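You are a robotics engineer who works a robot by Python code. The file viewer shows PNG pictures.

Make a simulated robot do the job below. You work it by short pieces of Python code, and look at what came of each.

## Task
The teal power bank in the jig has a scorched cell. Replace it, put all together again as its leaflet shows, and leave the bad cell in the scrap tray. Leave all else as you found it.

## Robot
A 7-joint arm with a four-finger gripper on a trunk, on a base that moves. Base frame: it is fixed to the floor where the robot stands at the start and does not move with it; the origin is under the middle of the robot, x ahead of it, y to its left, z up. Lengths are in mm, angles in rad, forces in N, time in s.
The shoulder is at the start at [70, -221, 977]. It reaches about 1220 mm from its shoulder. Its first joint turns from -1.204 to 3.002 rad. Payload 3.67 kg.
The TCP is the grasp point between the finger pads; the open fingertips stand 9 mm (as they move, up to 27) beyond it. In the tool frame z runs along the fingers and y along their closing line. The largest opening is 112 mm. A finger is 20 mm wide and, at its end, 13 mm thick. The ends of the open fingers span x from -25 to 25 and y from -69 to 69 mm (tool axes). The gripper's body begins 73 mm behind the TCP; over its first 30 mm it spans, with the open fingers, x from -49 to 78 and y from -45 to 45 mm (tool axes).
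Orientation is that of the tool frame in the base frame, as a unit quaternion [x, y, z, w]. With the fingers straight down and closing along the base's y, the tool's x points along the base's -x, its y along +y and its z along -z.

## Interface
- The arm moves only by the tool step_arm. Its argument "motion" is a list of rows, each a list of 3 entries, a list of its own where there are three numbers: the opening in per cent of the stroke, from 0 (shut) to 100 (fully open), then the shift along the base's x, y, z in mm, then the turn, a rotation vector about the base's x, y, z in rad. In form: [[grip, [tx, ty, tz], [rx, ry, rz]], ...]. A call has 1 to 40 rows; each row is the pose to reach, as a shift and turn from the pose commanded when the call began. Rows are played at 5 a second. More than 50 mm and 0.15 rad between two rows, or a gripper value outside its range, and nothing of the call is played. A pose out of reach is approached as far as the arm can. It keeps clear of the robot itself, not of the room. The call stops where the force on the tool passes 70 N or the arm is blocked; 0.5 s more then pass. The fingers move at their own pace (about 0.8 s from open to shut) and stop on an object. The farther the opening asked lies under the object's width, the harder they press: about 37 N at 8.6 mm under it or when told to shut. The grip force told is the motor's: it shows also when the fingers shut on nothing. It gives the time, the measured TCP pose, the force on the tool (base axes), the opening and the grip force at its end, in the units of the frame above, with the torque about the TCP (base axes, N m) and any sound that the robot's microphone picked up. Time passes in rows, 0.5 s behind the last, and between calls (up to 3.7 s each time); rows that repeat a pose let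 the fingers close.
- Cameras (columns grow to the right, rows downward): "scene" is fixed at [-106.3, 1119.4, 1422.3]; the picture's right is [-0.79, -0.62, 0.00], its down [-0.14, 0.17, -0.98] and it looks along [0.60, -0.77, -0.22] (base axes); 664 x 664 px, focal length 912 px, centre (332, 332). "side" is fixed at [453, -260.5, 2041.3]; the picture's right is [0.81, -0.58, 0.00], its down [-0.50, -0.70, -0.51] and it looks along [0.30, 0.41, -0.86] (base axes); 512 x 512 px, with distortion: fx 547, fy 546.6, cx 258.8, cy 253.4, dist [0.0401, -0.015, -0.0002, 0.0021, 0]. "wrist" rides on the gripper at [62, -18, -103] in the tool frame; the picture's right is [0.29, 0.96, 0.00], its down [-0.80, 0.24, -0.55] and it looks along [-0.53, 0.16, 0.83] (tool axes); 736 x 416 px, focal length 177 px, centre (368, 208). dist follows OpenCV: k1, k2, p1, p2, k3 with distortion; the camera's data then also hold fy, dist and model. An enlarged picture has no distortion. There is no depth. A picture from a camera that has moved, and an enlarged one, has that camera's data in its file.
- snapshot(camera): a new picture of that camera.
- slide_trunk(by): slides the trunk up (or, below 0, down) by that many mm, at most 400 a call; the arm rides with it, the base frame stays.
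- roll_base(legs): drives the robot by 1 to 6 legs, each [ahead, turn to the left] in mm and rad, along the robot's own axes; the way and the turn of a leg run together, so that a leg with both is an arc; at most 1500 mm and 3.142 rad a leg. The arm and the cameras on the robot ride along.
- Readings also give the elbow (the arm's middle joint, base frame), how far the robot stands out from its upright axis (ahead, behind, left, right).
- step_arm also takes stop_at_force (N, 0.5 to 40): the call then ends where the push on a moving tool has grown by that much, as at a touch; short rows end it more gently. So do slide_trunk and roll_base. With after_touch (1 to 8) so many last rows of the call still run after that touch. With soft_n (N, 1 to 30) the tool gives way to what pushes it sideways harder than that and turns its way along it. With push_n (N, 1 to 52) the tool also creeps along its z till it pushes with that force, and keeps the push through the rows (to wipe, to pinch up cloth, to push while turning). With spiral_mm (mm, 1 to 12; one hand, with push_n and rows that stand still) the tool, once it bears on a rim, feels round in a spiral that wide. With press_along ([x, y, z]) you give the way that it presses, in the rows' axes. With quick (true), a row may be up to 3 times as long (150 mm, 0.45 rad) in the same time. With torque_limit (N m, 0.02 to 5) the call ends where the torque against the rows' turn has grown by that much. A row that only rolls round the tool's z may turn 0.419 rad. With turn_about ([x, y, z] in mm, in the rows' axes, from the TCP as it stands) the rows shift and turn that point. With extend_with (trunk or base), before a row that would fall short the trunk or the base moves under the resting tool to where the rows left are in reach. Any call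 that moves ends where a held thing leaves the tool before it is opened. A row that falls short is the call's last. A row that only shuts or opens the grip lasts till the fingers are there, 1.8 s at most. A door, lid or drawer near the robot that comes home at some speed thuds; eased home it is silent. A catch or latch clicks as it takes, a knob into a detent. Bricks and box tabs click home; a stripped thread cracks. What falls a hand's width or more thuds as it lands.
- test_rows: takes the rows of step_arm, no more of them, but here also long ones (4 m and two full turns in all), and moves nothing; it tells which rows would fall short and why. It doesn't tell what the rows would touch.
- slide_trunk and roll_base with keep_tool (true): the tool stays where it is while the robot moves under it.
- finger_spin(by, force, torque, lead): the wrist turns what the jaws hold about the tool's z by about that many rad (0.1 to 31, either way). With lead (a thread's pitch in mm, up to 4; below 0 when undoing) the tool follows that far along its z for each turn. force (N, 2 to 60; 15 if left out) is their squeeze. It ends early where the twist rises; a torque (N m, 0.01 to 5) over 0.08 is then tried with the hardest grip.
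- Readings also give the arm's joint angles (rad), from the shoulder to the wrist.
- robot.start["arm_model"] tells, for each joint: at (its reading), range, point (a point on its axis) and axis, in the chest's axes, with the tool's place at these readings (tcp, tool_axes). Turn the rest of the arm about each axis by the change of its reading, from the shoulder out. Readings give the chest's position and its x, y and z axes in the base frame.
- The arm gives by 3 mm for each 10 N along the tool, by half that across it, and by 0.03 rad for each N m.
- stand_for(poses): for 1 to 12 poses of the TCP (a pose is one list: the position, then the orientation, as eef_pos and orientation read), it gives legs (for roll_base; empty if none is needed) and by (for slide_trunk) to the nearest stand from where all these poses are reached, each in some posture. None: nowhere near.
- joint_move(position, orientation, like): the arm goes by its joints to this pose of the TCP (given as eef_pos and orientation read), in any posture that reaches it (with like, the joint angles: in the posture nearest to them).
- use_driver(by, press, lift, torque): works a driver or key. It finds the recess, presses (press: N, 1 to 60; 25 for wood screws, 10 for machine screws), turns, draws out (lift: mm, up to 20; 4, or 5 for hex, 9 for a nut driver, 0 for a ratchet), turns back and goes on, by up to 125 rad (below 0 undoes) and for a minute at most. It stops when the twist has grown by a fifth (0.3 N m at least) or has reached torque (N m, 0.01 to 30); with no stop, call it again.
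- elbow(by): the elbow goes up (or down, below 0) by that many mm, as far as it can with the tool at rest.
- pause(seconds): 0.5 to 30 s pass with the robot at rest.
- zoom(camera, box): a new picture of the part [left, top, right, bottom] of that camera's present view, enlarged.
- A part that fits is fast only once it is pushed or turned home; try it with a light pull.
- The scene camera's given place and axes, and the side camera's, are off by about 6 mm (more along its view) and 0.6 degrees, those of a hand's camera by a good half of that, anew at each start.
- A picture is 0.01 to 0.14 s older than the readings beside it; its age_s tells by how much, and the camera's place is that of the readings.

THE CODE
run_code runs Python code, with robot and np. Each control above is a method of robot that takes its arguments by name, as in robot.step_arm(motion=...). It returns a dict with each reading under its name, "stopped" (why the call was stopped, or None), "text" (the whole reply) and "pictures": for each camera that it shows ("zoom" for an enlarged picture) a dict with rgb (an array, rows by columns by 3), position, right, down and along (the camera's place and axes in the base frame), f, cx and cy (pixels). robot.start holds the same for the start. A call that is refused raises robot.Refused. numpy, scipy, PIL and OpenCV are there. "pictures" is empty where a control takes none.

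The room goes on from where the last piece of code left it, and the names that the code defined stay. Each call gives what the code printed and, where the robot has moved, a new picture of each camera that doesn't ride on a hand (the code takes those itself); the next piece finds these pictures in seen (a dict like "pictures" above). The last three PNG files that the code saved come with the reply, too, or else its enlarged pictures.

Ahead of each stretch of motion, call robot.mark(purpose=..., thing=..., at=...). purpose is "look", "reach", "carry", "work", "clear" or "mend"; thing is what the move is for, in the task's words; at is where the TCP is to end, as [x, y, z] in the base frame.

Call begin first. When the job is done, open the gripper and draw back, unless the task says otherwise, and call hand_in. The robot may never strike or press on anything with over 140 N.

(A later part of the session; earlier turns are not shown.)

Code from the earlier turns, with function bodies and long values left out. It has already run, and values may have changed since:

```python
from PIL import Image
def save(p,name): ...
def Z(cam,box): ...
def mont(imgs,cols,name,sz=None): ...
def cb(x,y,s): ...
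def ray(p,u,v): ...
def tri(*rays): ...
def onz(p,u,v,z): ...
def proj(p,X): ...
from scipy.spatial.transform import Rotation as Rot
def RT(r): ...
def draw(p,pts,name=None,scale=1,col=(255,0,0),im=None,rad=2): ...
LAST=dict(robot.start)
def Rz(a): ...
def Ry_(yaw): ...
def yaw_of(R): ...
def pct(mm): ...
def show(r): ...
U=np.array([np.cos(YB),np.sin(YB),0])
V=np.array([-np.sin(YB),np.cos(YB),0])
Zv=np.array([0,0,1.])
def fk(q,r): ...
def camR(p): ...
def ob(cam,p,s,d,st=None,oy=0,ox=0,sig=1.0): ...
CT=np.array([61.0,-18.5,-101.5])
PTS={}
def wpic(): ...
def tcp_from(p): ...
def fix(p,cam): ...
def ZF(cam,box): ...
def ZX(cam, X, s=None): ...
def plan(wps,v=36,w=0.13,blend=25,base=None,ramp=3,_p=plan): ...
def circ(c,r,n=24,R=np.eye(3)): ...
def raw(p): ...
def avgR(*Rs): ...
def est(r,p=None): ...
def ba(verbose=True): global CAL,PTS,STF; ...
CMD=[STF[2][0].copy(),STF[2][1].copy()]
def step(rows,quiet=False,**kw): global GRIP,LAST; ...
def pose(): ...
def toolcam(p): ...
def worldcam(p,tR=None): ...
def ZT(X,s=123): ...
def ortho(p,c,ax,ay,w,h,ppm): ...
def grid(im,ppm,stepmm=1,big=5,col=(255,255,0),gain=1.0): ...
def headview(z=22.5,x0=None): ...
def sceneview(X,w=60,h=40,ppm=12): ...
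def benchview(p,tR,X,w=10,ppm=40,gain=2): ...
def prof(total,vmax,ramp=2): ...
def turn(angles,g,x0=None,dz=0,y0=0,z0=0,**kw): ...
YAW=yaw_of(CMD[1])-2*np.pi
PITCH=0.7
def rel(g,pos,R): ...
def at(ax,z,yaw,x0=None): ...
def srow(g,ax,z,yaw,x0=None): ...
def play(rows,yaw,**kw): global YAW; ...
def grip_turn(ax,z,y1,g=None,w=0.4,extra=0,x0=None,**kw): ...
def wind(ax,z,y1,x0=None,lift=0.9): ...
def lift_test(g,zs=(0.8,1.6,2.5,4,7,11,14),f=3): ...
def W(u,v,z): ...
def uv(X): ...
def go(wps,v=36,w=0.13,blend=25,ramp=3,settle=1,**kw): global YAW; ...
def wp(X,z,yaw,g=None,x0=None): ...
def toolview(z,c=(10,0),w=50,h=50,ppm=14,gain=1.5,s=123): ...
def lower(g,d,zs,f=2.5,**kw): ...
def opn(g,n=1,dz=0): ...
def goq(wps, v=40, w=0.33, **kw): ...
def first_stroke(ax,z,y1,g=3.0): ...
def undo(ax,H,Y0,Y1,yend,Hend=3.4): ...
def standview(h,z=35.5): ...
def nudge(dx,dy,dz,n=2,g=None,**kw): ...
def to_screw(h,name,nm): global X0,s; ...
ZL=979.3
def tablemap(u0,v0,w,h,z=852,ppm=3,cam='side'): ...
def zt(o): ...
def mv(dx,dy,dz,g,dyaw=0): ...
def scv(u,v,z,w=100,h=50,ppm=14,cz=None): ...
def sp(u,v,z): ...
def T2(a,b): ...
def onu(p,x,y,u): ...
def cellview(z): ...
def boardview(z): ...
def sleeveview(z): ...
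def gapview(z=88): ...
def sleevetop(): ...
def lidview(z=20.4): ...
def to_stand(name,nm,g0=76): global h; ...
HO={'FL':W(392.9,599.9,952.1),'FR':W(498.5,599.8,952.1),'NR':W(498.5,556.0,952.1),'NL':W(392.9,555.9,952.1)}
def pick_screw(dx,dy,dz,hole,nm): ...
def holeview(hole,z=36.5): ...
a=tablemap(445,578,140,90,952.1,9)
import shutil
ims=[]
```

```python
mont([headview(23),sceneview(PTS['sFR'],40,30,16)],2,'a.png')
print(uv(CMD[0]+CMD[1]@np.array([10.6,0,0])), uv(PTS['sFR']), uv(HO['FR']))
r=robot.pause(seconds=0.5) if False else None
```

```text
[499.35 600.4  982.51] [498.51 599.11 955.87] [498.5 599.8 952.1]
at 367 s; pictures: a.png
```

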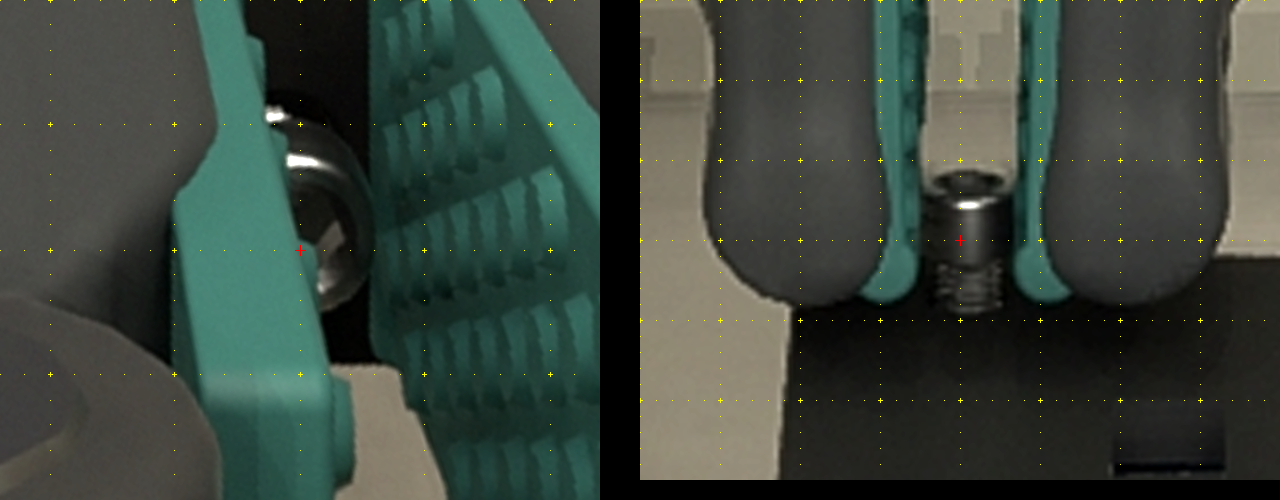

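```python
AX=W(499.0,599.8,0)
robot.mark(purpose='work',thing='far right lid screw',at=at(AX,981.7,-4.09)[0].tolist())
A=np.r_[0,-0.06,-0.2,-0.2+prof(-4.09-YAW+0.2,0.36)];dz=PITCH/(2*np.pi);z=982.1
r=play([srow(3.5,AX,z+a*dz,YAW+a,10.6) for a in A],-4.09,quick=True)
mont([headview(23),sceneview(PTS['sFR'],40,30,16)],2,'a.png')
```

```text
t 369.8 yaw -4.09 z 981.7 err [-0.79 -0.85 -1.12] F [ 1.9 -2.5  0.7] Tz 0.009 open 5.9 gf 9.8
at 370 s; pictures: scene, side, a.png
```

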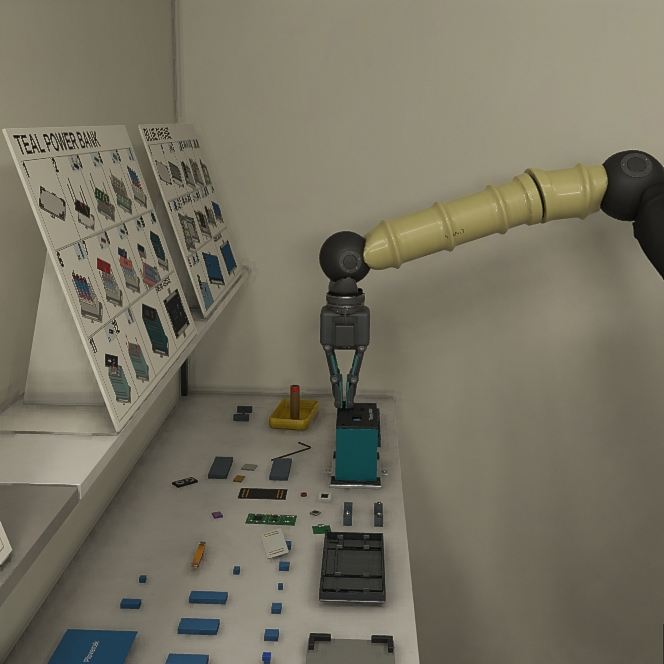

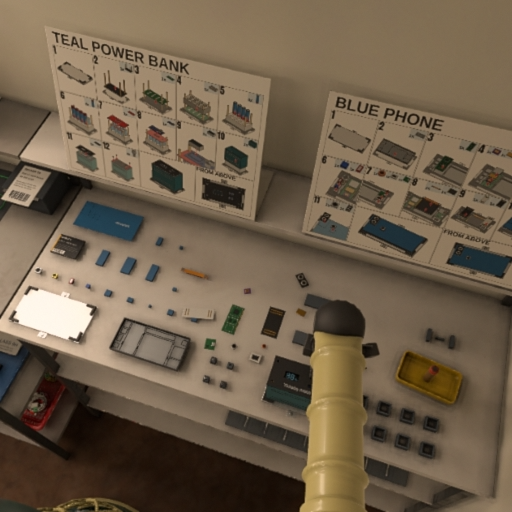

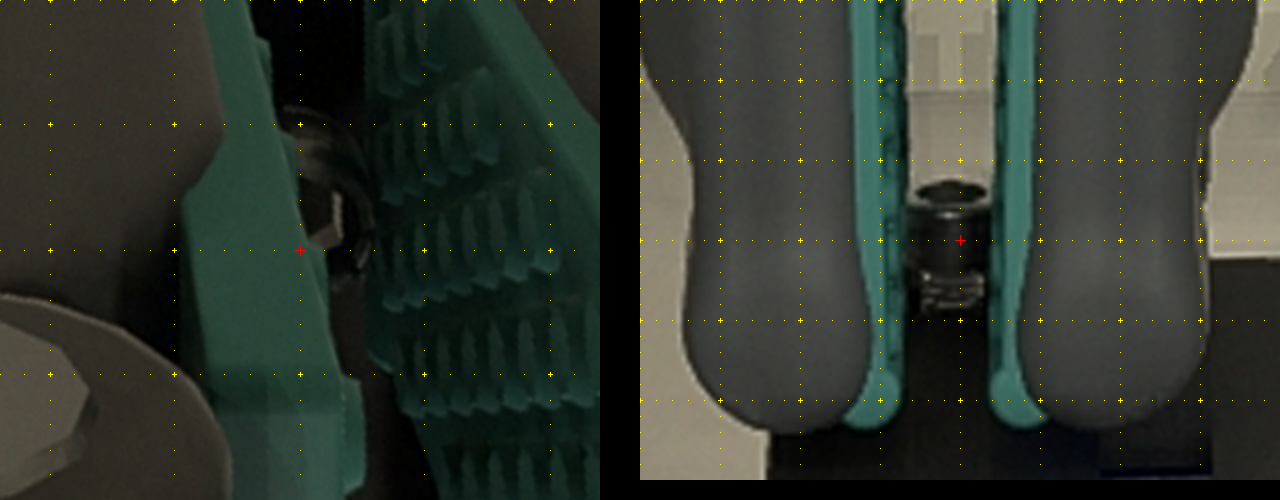

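```python
AX=W(499.3,599.7,0);H=2.85;ZL=978.8
wind(AX,ZL+H,0.65)
mont([headview(22.5),sceneview(PTS['sFR'],40,30,16)],2,'a.png')
r=grip_turn(AX,ZL+H,-5.05,g=3.5);H-=5.7*PITCH/2/np.pi
mont([headview(22.5),sceneview(PTS['sFR'],40,30,16)],2,'b.png')
```

```text
t 373.6 yaw 0.65 z 981.6 err [-1.33 -1.15  0.53] F [ 0.9 -0.6  0. ] Tz -0.020 open 10.0 gf 0.0  
t 378.0 yaw -5.05 z 981.0 err [-0.57 -0.99  0.26] F [-0.5 -2.2  1. ] Tz -0.023 open 6.7 gf 34.8
at 378 s; pictures: scene, side, a.png, b.png
```

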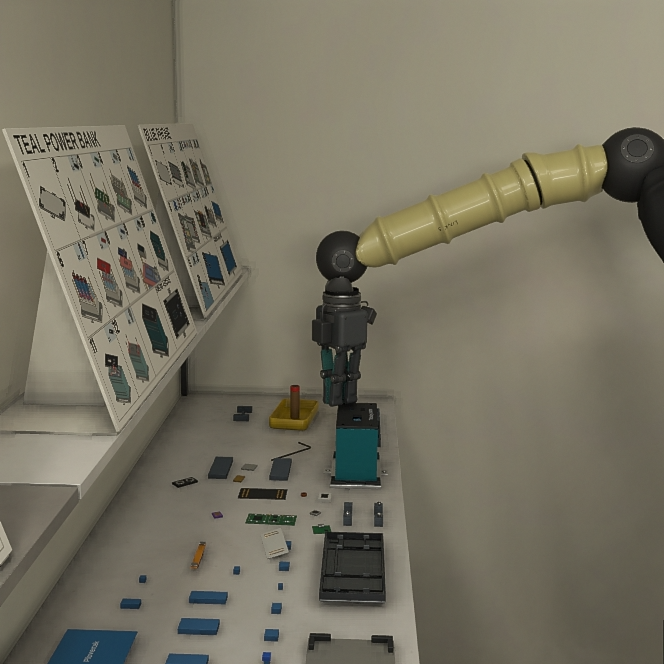

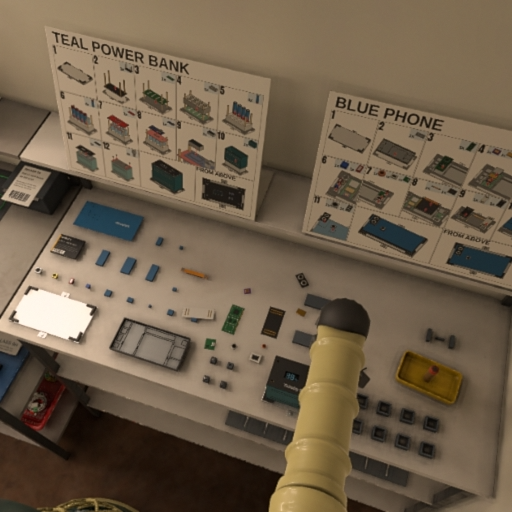

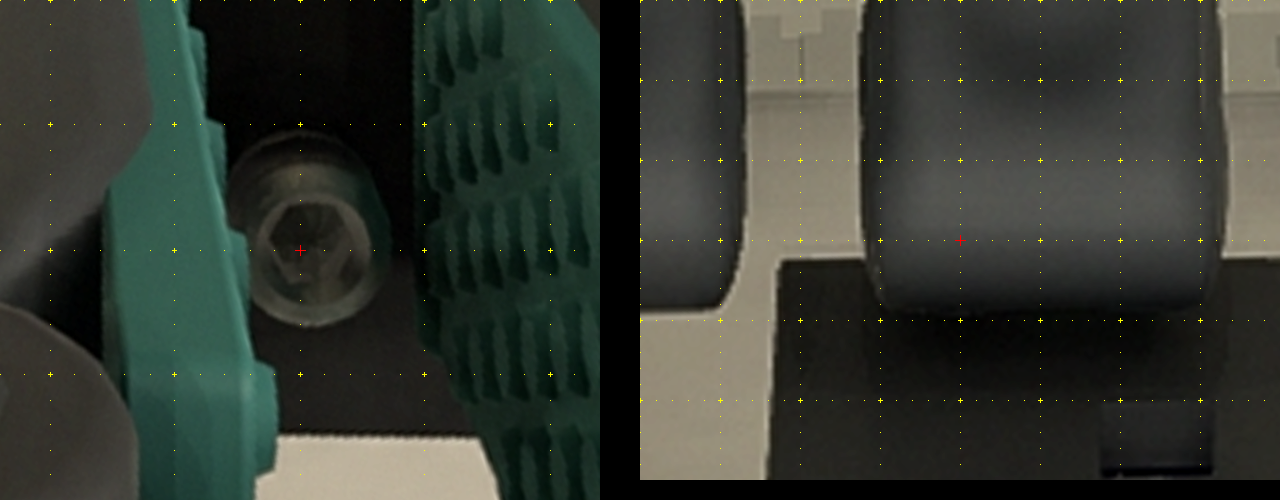

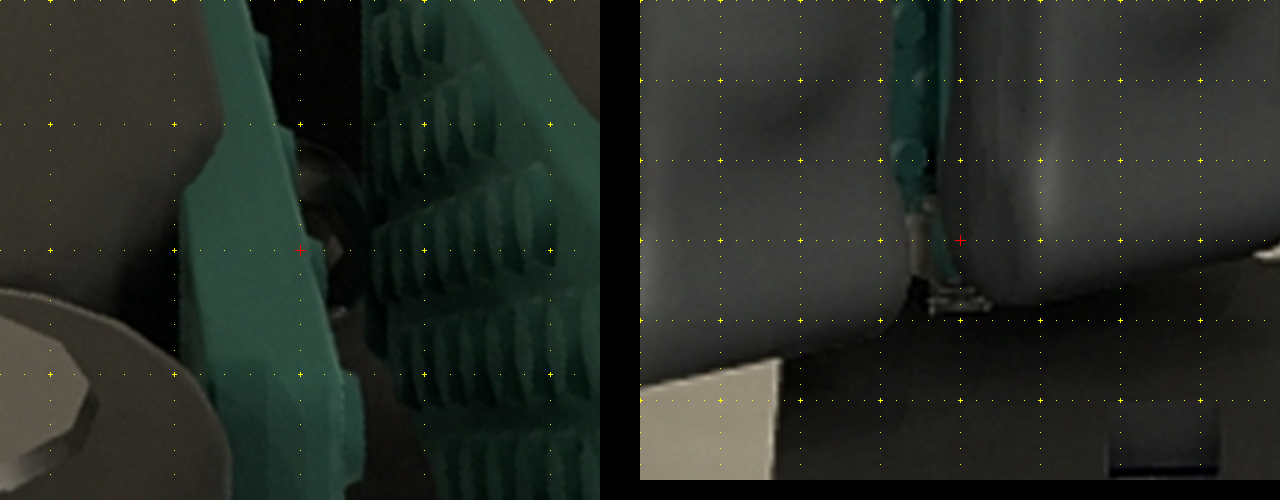

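```python
ZL=978.6
wind(AX,ZL+H,0.65)
r=grip_turn(AX,ZL+H,-4.09,g=3.5);H-=4.74*PITCH/2/np.pi
mont([headview(22.5),sceneview(PTS['sFR'],40,30,16)],2,'b.png');print(H)
Image.fromarray(scv(392.7,578,950,110,40,14)).save('a.png')
```

```text
t 382.1 yaw 0.65 z 980.8 err [-0.95  0.03 -0.63] F [-0.4  0.2 -0.2] Tz 0.024 open 9.9 gf 0.0  
t 385.9 yaw -4.09 z 980.3 err [0.5  0.23 0.08] F [ 2.7 -2.2  0.8] Tz 0.001 open 6.1 gf 6.9  
1.6868956758844287
at 386 s; pictures: scene, side, b.png, a.png
```

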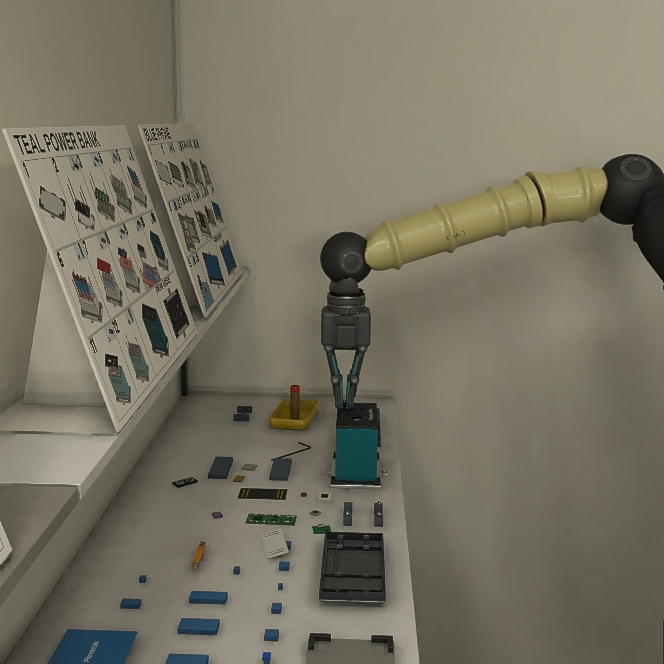

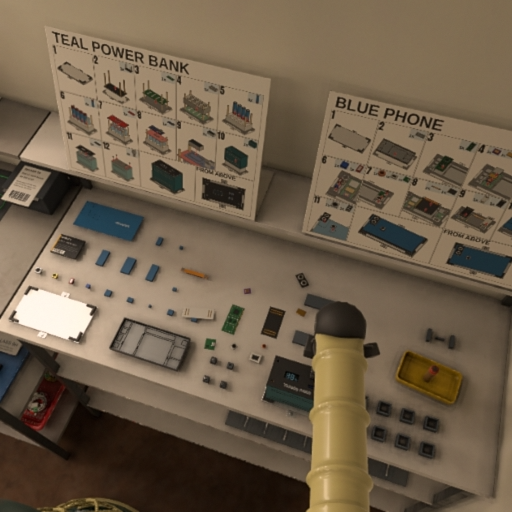

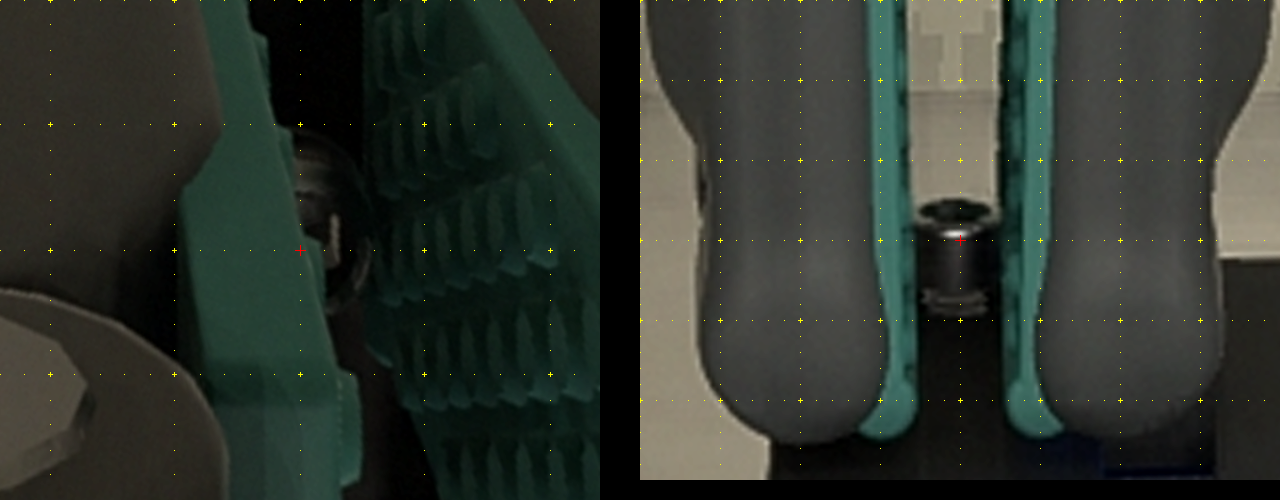

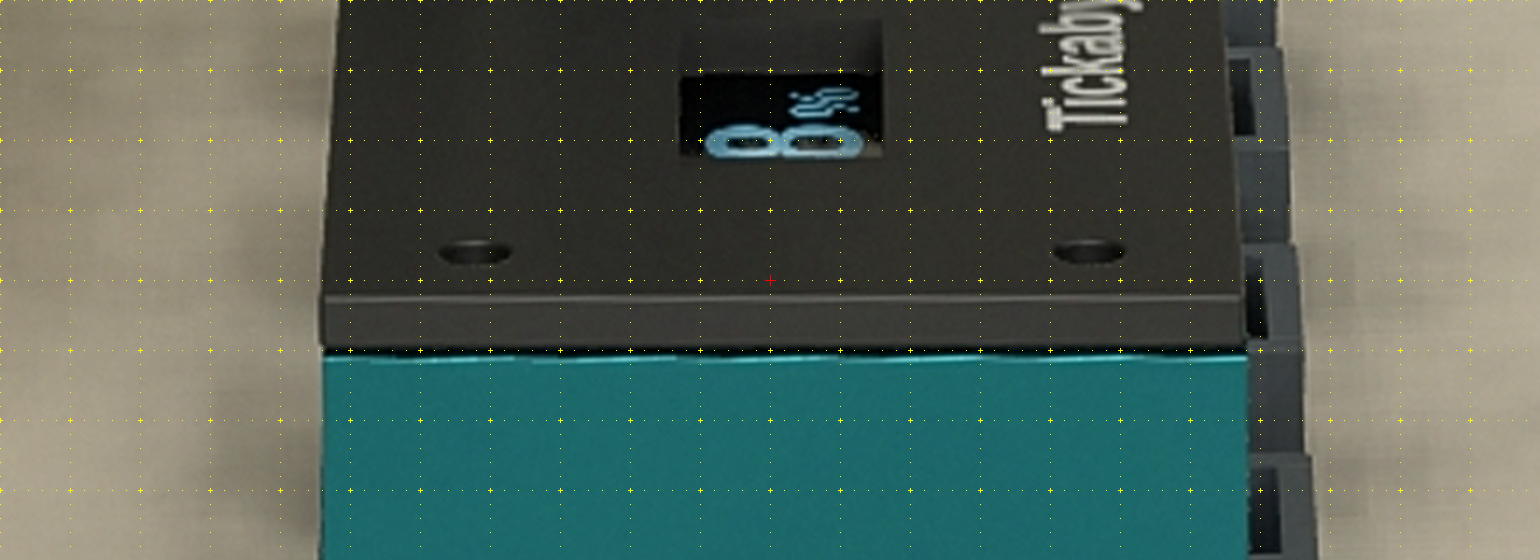

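```python
HFR=1.62
robot.mark(purpose='clear',thing='far right lid screw',at=(CMD[0]+[0,0,20]).tolist())
play([mv(0,0,0,14),mv(0,0,1,14)],YAW)
to_stand('hFL','second lid screw',g0=14)
```

```text
t 386.9 yaw -4.09 z 981.3 err [-0.7  -1.82 -0.71] F [0.  0.6 0.3] Tz 0.027 open 14.0 gf 0.1  
t 390.8 yaw -0.94 z 893.5 err [-1.86  0.23 -0.63] F [-0.4  0.2  0.2] Tz 0.008 open 14.0 gf 0.0
at 391 s; pictures: scene, side, b.png
```

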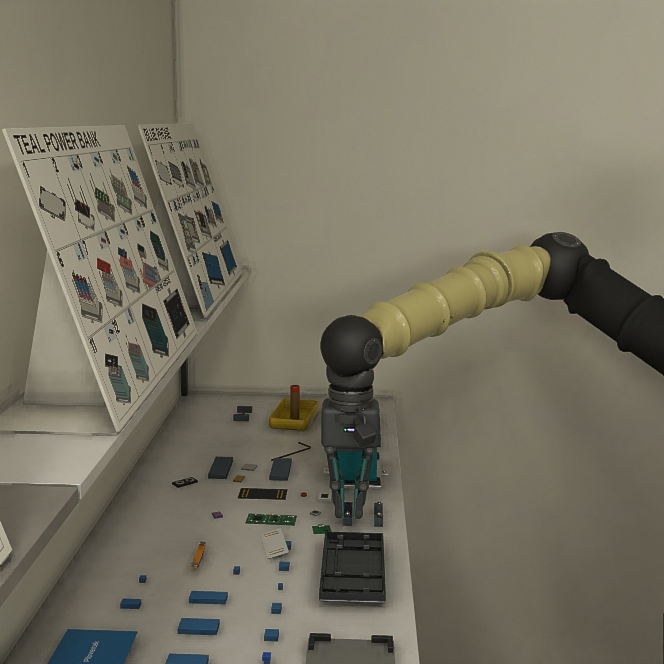

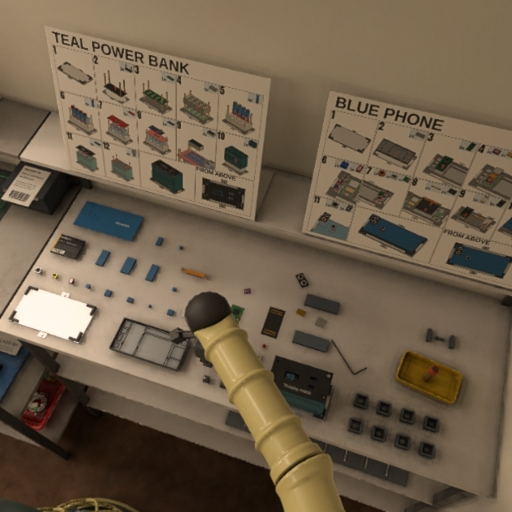

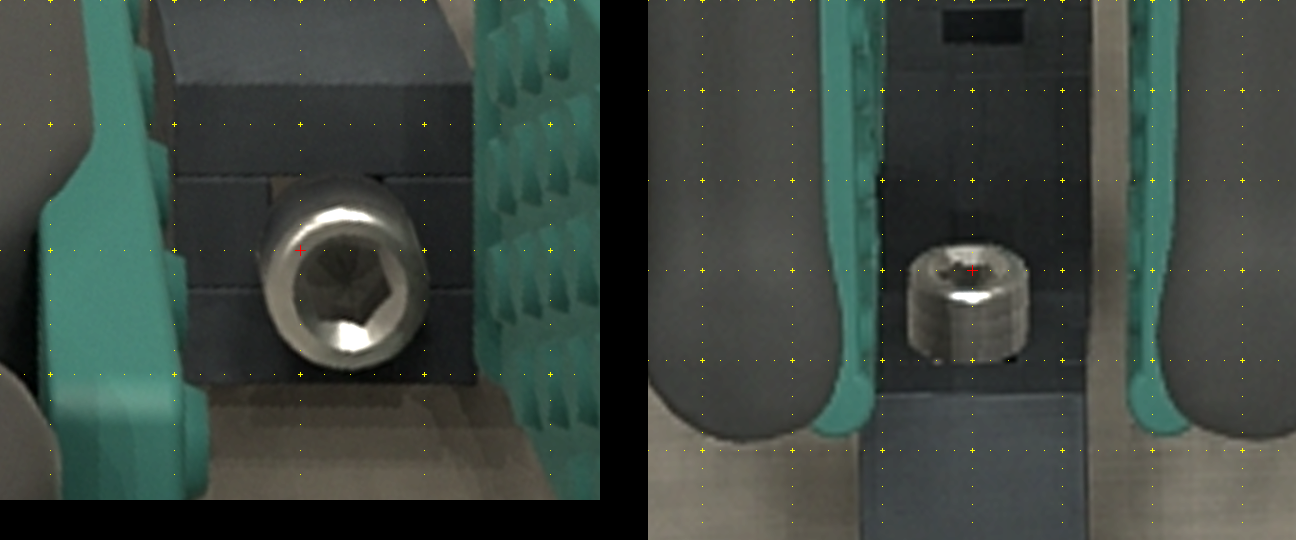

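```python
Image.fromarray(tablemap(445,578,140,90,952.1,9)).save('b.png')
ims=[]
for k,(u,v) in {'FL':(392.7,599.6),'NL':(392.7,555.65),'NR':(498.2,555.7)}.items():
    c=W(u,v,952.1);p=ZX('side',c)
    ims.append(grid(ortho(p,c,U,-V,12,12,45),45,gain=2.5))
mont(ims,3,'a.png')
for k in ['sFL','sNL','sNR','sFR']: print(k,uv(PTS[k]),uv(HO[k[1:]]))
```

```text
sFL [392.9  599.14 955.73] [392.9 599.9 952.1]
sNL [392.8  555.25 956.  ] [392.9 555.9 952.1]
sNR [498.44 555.21 955.99] [498.5 556.  952.1]
sFR [498.51 599.11 955.87] [498.5 599.8 952.1]
at 391 s; pictures: b.png, a.png
```

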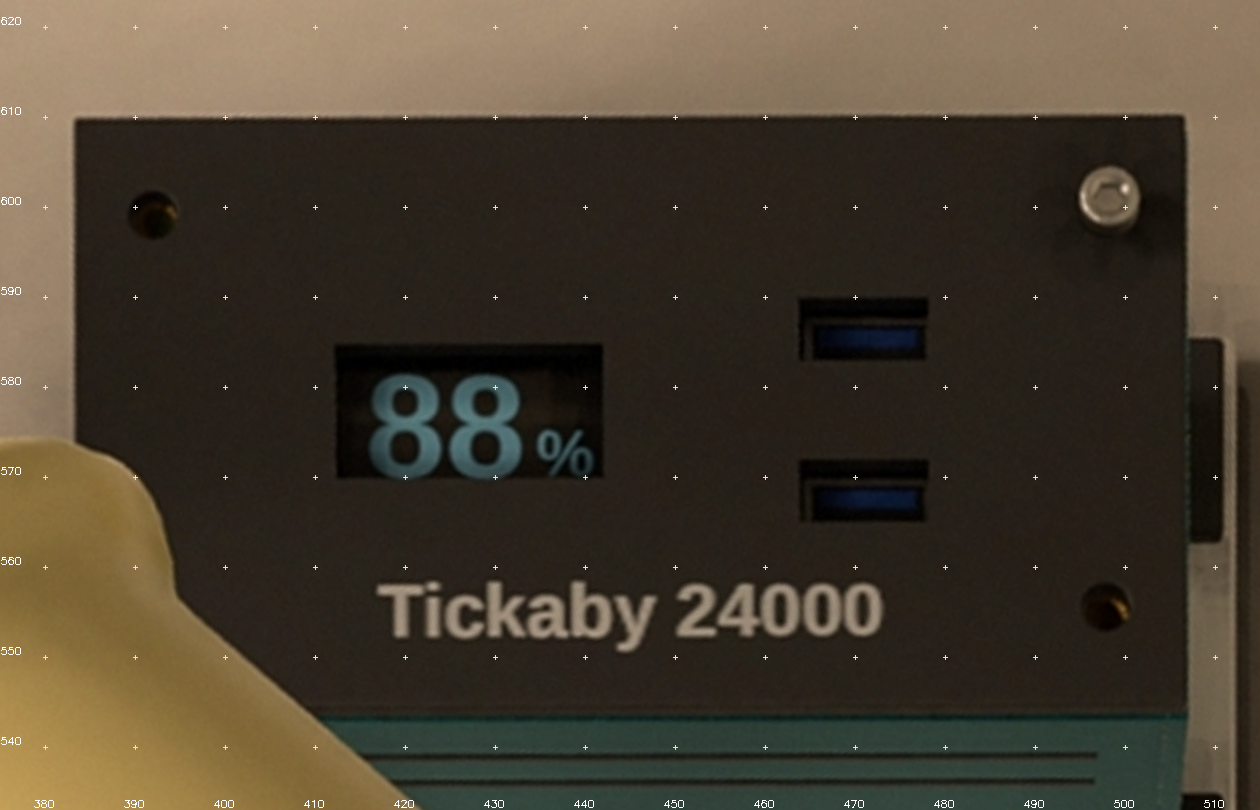

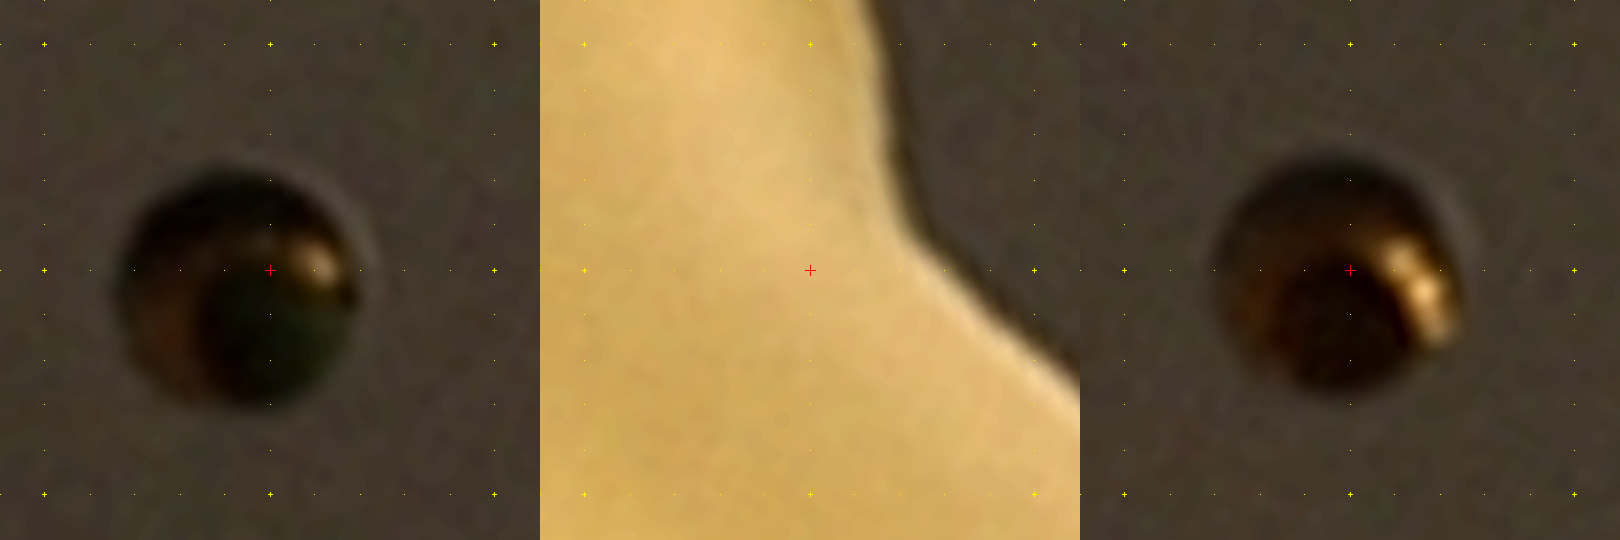

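```python
HO['FL']=W(392.4,599.4,952.1)
pick_screw(-1.3,1.9,-1.9,'FL','second lid screw')
mont([headview(23),sceneview(HO['FL']+[0,0,10],40,30,16)],2,'b.png')
```

```text
t 391.7 yaw -0.94 z 891.6 err [-1.24  0.18  0.18] F [-2.8 -0.4  0.7] Tz -0.025 open 5.8 gf 7.7  
t 392.8 yaw -0.94 z 901.6 err [-0.03 -0.3  -0.81] F [0.2 0.6 0.2] Tz 0.025 open 5.8 gf 6.9  
t 395.2 yaw -0.94 z 989.0 err [-0.03 -0.48  0.86] F [0.  0.3 0.1] Tz 0.002 open 5.8 gf 7.2
at 395 s; pictures: scene, side, a.png, b.png
```

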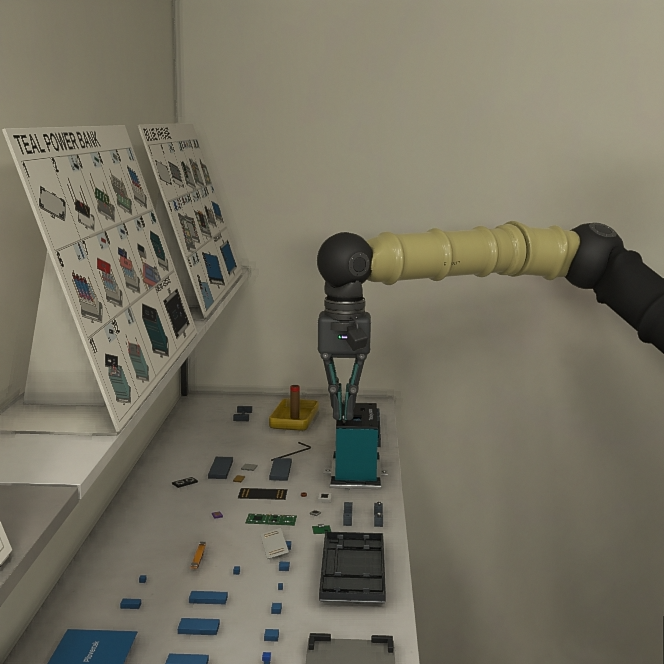

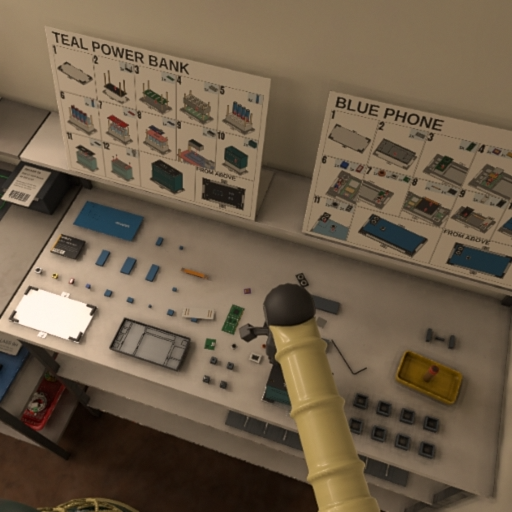

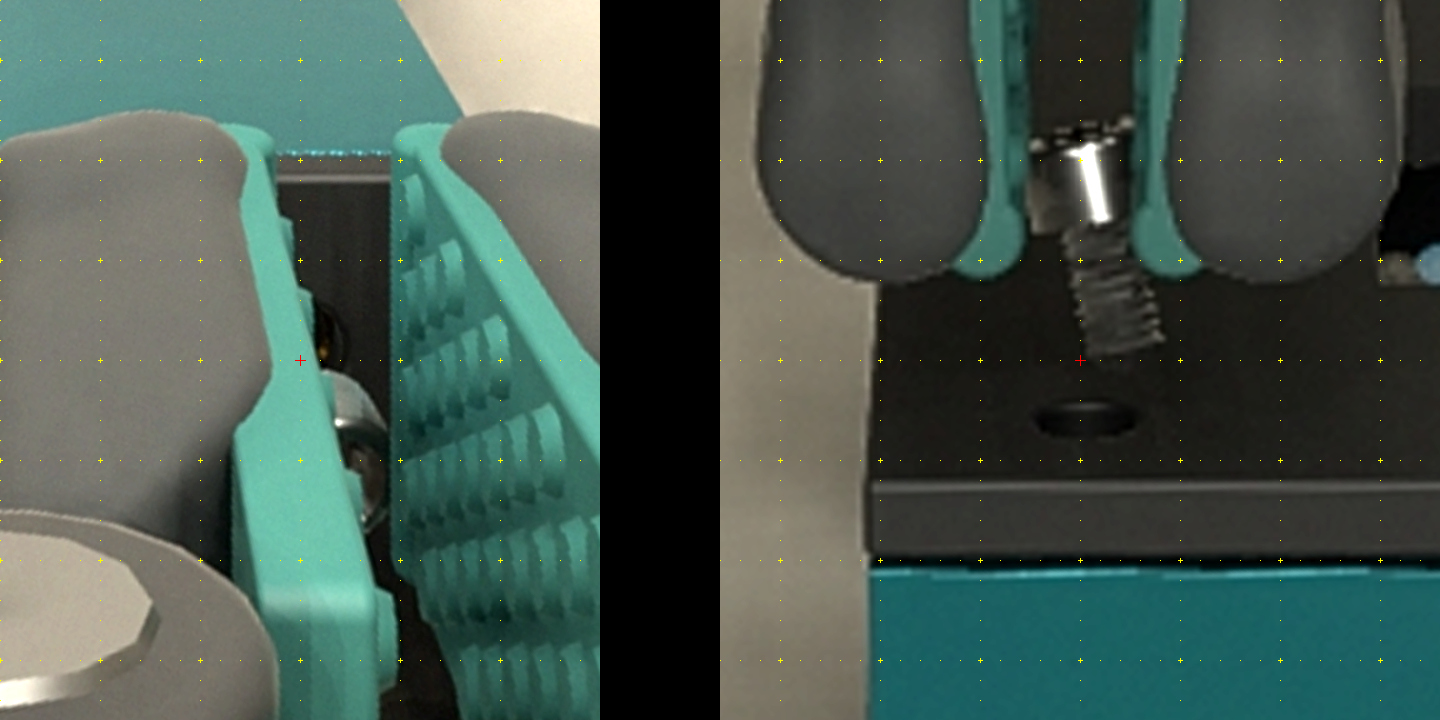

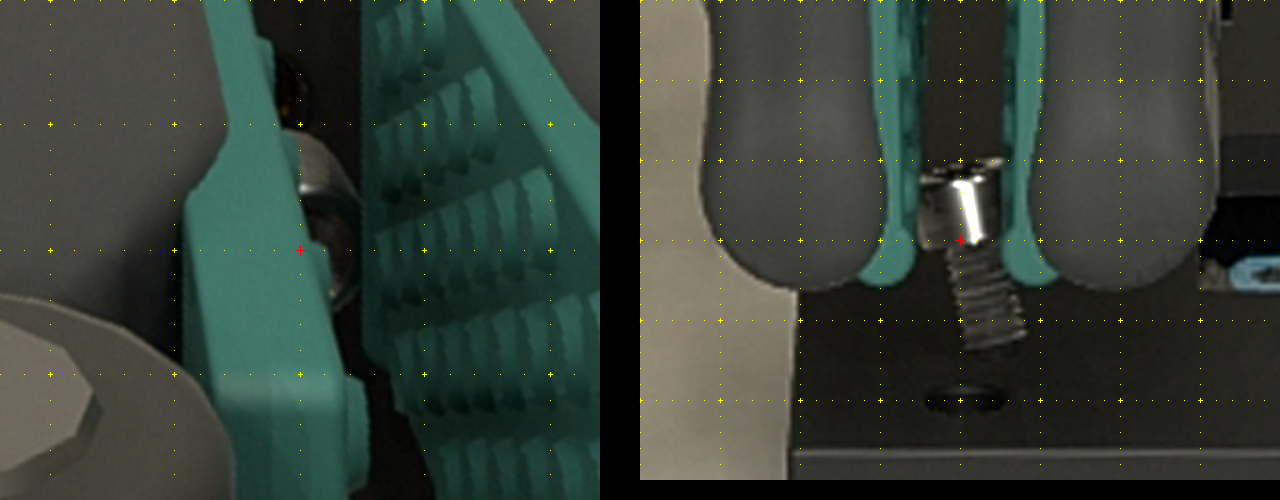

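```python
X=HO['FL']+[0,0,7]
p=ZX('scene',X);a=ortho(p,X,-V,-Zv,20,24,40)
a=(255*(np.clip(a/255.,0,1)**0.55)).astype(np.uint8)
pw=ZT([10,0,27]);b=ortho(pw,[10,0,27],[0,1,0],[-1,0,0],20,24,40);b=(255*(np.clip(b/255.,0,1)**0.55)).astype(np.uint8)
mont([grid(a,40,gain=1),grid(b,40,gain=1)],2,'a.png')
```

```text
at 395 s; pictures: a.png
```

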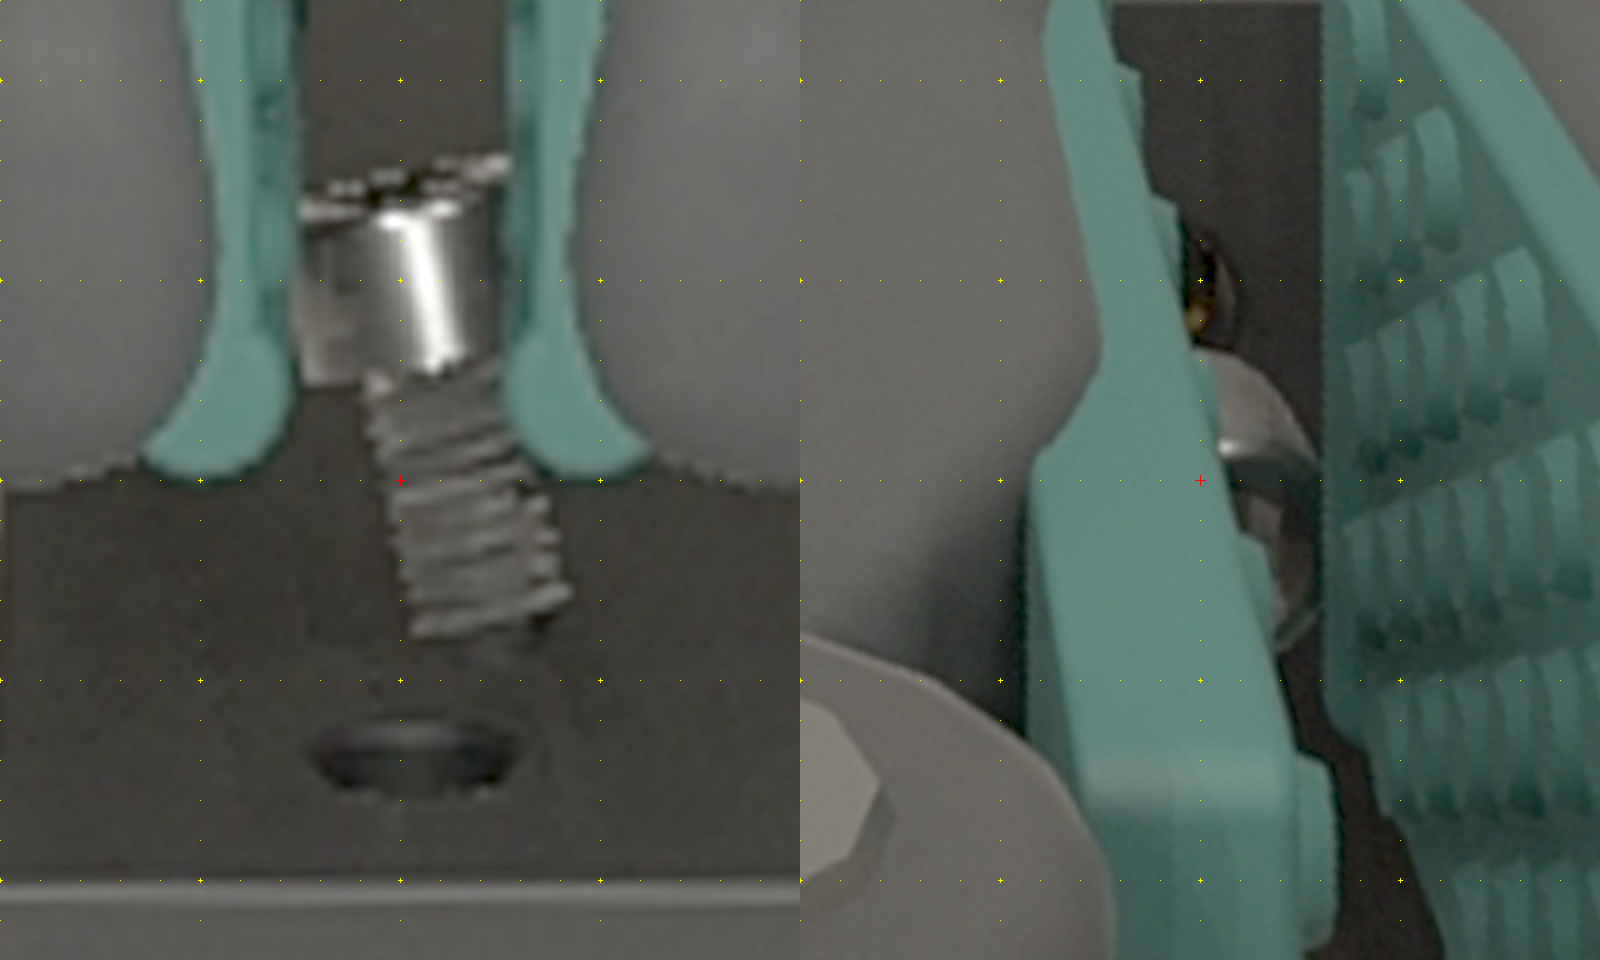

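```python
def grow(g,p,R): return [pct(g),(p-CMD[0]).tolist(),Rot.from_matrix(R@CMD[1].T).as_rotvec().tolist()]
TIP=np.array([12.6,-2.3,33.15])
R0=CMD[1].copy();t0=CMD[0]+R0@TIP
d=R0@np.array([0.22,-0.2,0.955]);ax=np.cross(d,[0,0,-1]);ang=np.arcsin(np.linalg.norm(ax));ax/=np.linalg.norm(ax)
t1=t0+R0@np.array([-1.3,2.1,0])+[0,0,-1.2]
rows=[]
for s in (0.15,0.45,0.78,0.95,1,1):
    R=Rot.from_rotvec(ax*ang*0.85*s).as_matrix()@R0;t=t0+(t1-t0)*s
    rows.append(grow(3.5,t-R@TIP,R))
robot.mark(purpose='mend',thing='second lid screw',at=(t1-R@TIP).tolist())
print(ang,uv(t1))
r=play(rows,YAW)
def closeview(hole,zt=27,c=(10,0),dz=5):
    X=HO[hole]+[0,0,dz]
    p=ZX('scene',X);a=ortho(p,X,-V,-Zv,20,24,40)
    a=(255*(np.clip(a/255.,0,1)**0.55)).astype(np.uint8)
    pw=ZT([c[0],c[1],zt]);b=ortho(pw,[c[0],c[1],zt],[0,1,0],[-1,0,0],20,24,40);b=(255*(np.clip(b/255.,0,1)**0.55)).astype(np.uint8)
    mont([grid(a,40,gain=1),grid(b,40,gain=1)],2,'a.png')
closeview('FL')
```

```text
0.30188592701610767 [391.1  599.2  954.65]
t 396.5 yaw -0.94 z 989.5 err [-0.03 -1.37 -0.98] F [ 0.4  0.1 -1.9] Tz 0.024 open 5.8 gf 8.2
at 397 s; pictures: scene, side, a.png
```

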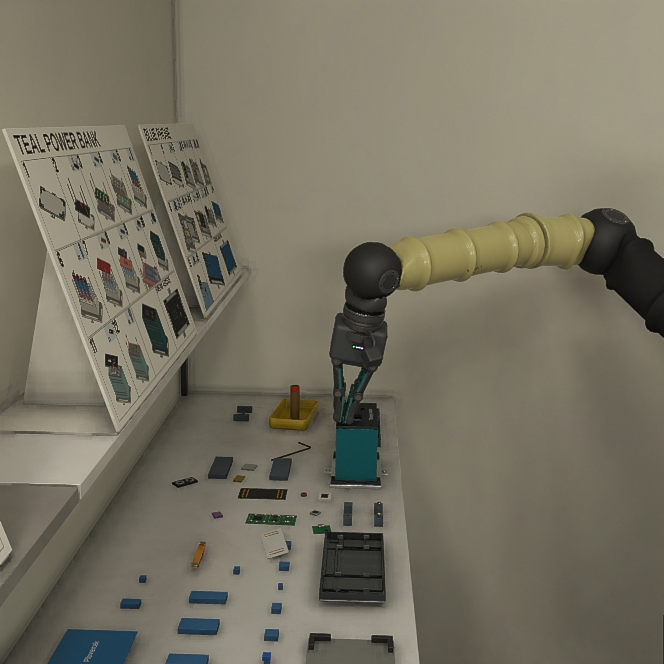

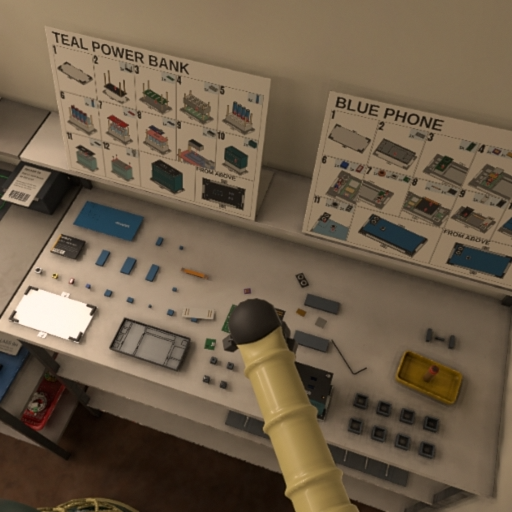

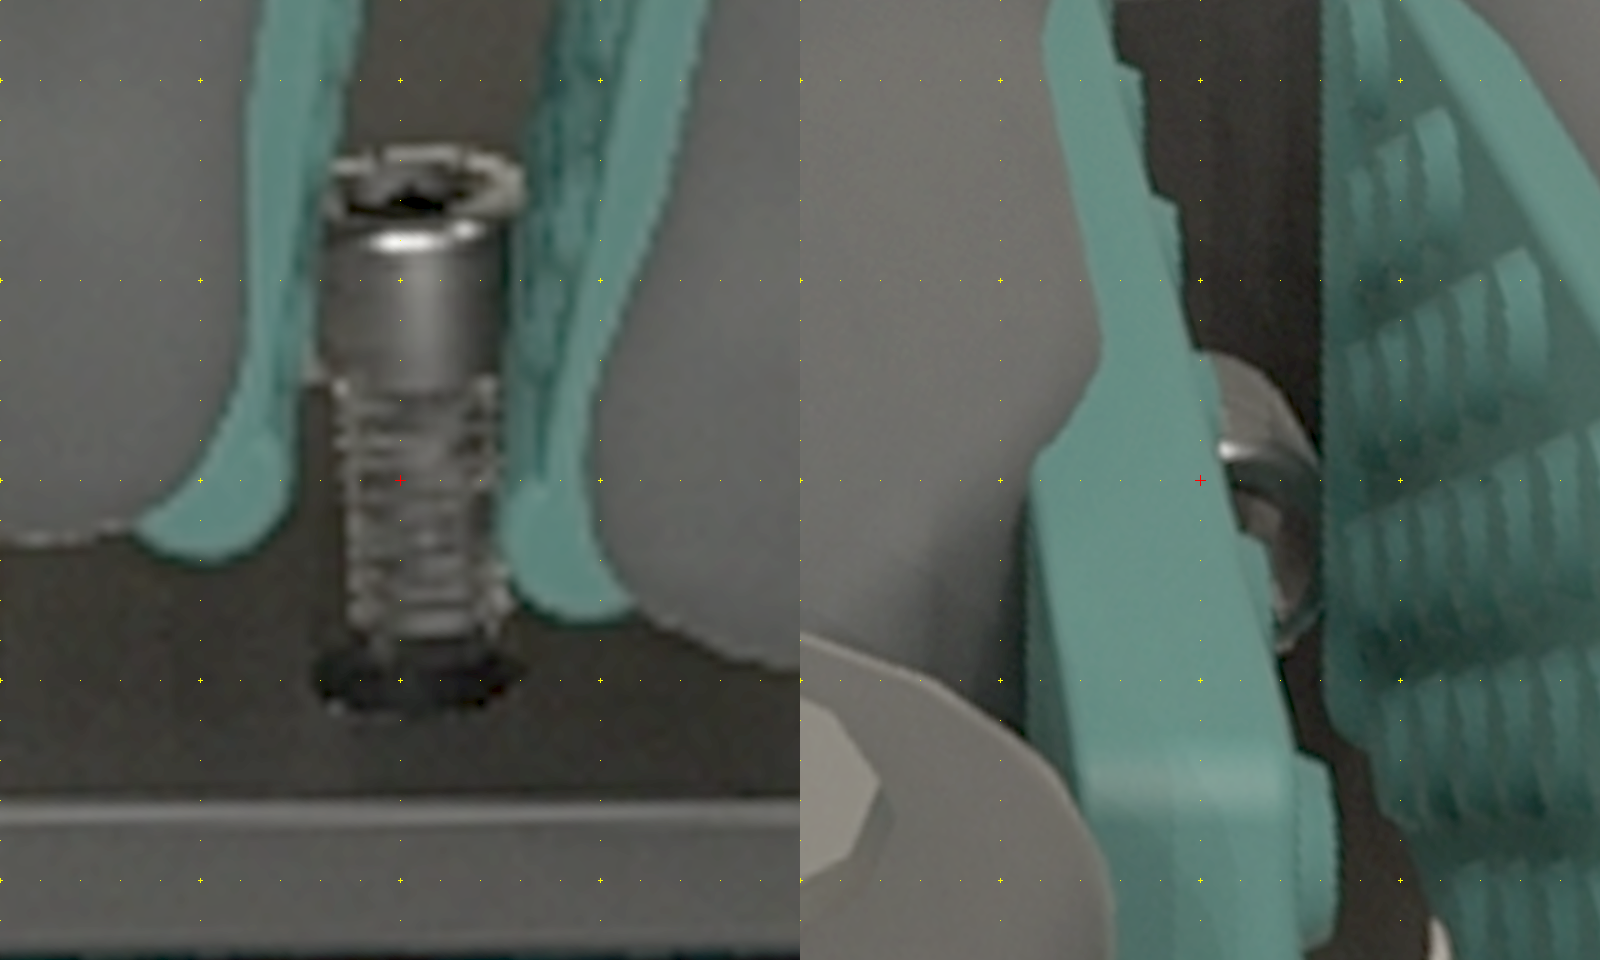

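```python
pw=ZT([18,0,30]);b=ortho(pw,[18,0,27],[0,1,0],[-1,0,0],20,24,40);b=(255*(np.clip(b/255.,0,1)**0.55)).astype(np.uint8)
Image.fromarray(grid(b,40,gain=1)).save('a.png')
def bp(xt,yt,zt,zw):
    c=CMD[0]+CMD[1]@np.array([62,-18,-103.]);q=CMD[0]+CMD[1]@np.array([xt,yt,zt]);return uv(c+(q-c)*(zw-c[2])/(q[2]-c[2]))
print(CT)
for x in (21,22,23): print(x,bp(x,1,27,953.4))
print(uv(CMD[0]+CMD[1]@TIP),uv(CMD[0]+CMD[1]@np.array([10.1,0,22.5])))
```

```text
[  61.   -18.5 -101.5]
21 [385.11 603.71 953.4 ]
22 [383.97 603.65 953.4 ]
23 [382.83 603.6  953.4 ]
[391.1  599.2  954.65] [391.52 599.61 965.81]
at 397 s; pictures: a.png
```

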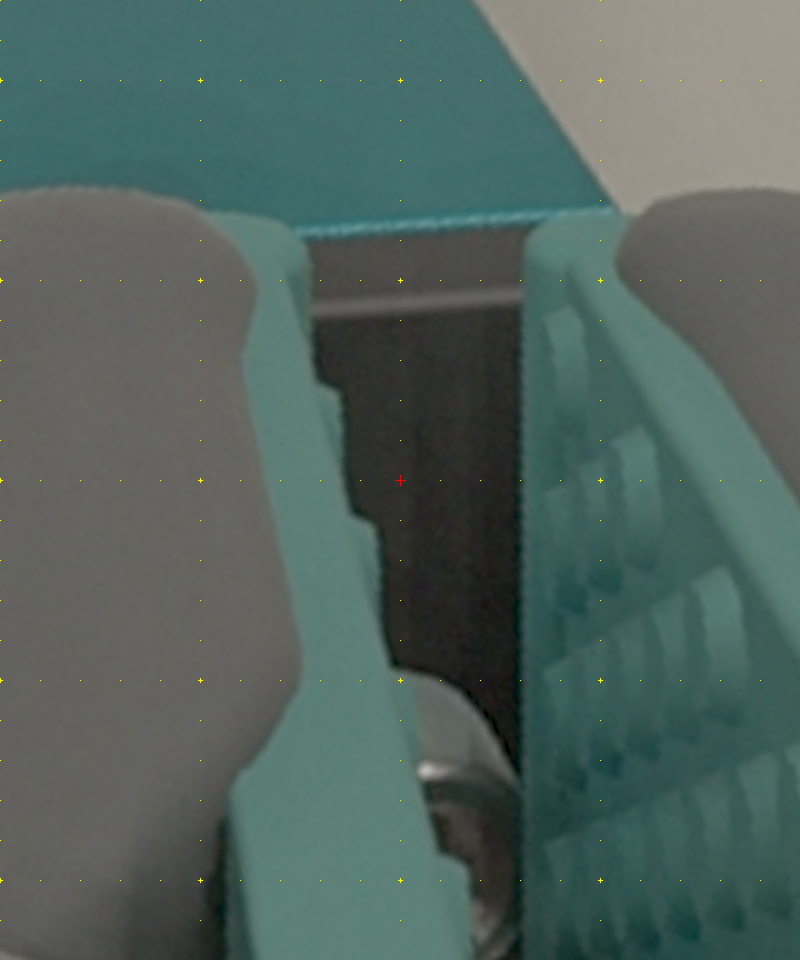

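```python
d=0.75*U+0.55*V
robot.mark(purpose='carry',thing='second lid screw',at=(CMD[0]+d+[0,0,-5.3]).tolist())
r=lower(3.5,d,(0.2,1.0,2.0,3.0,3.8,4.5,5.0,5.3),f=2.5)
closeview('FL')
```

```text
t 398.8 yaw -0.93 z 984.3 err [0. 0. 0.] F [-1.6  1.1 -0.4] Tz 0.003 open 5.9 gf 6.7 stopped in row 8: the force on the tool changed by as much as was asked; the commanded pose now lies on the row's line, as far along as the tool got ["stopped in row 8: the force on the tool changed by as much as was asked; the commanded pose now lies on the row's line, as far along as the tool got"]
at 399 s; pictures: scene, side, a.png
```

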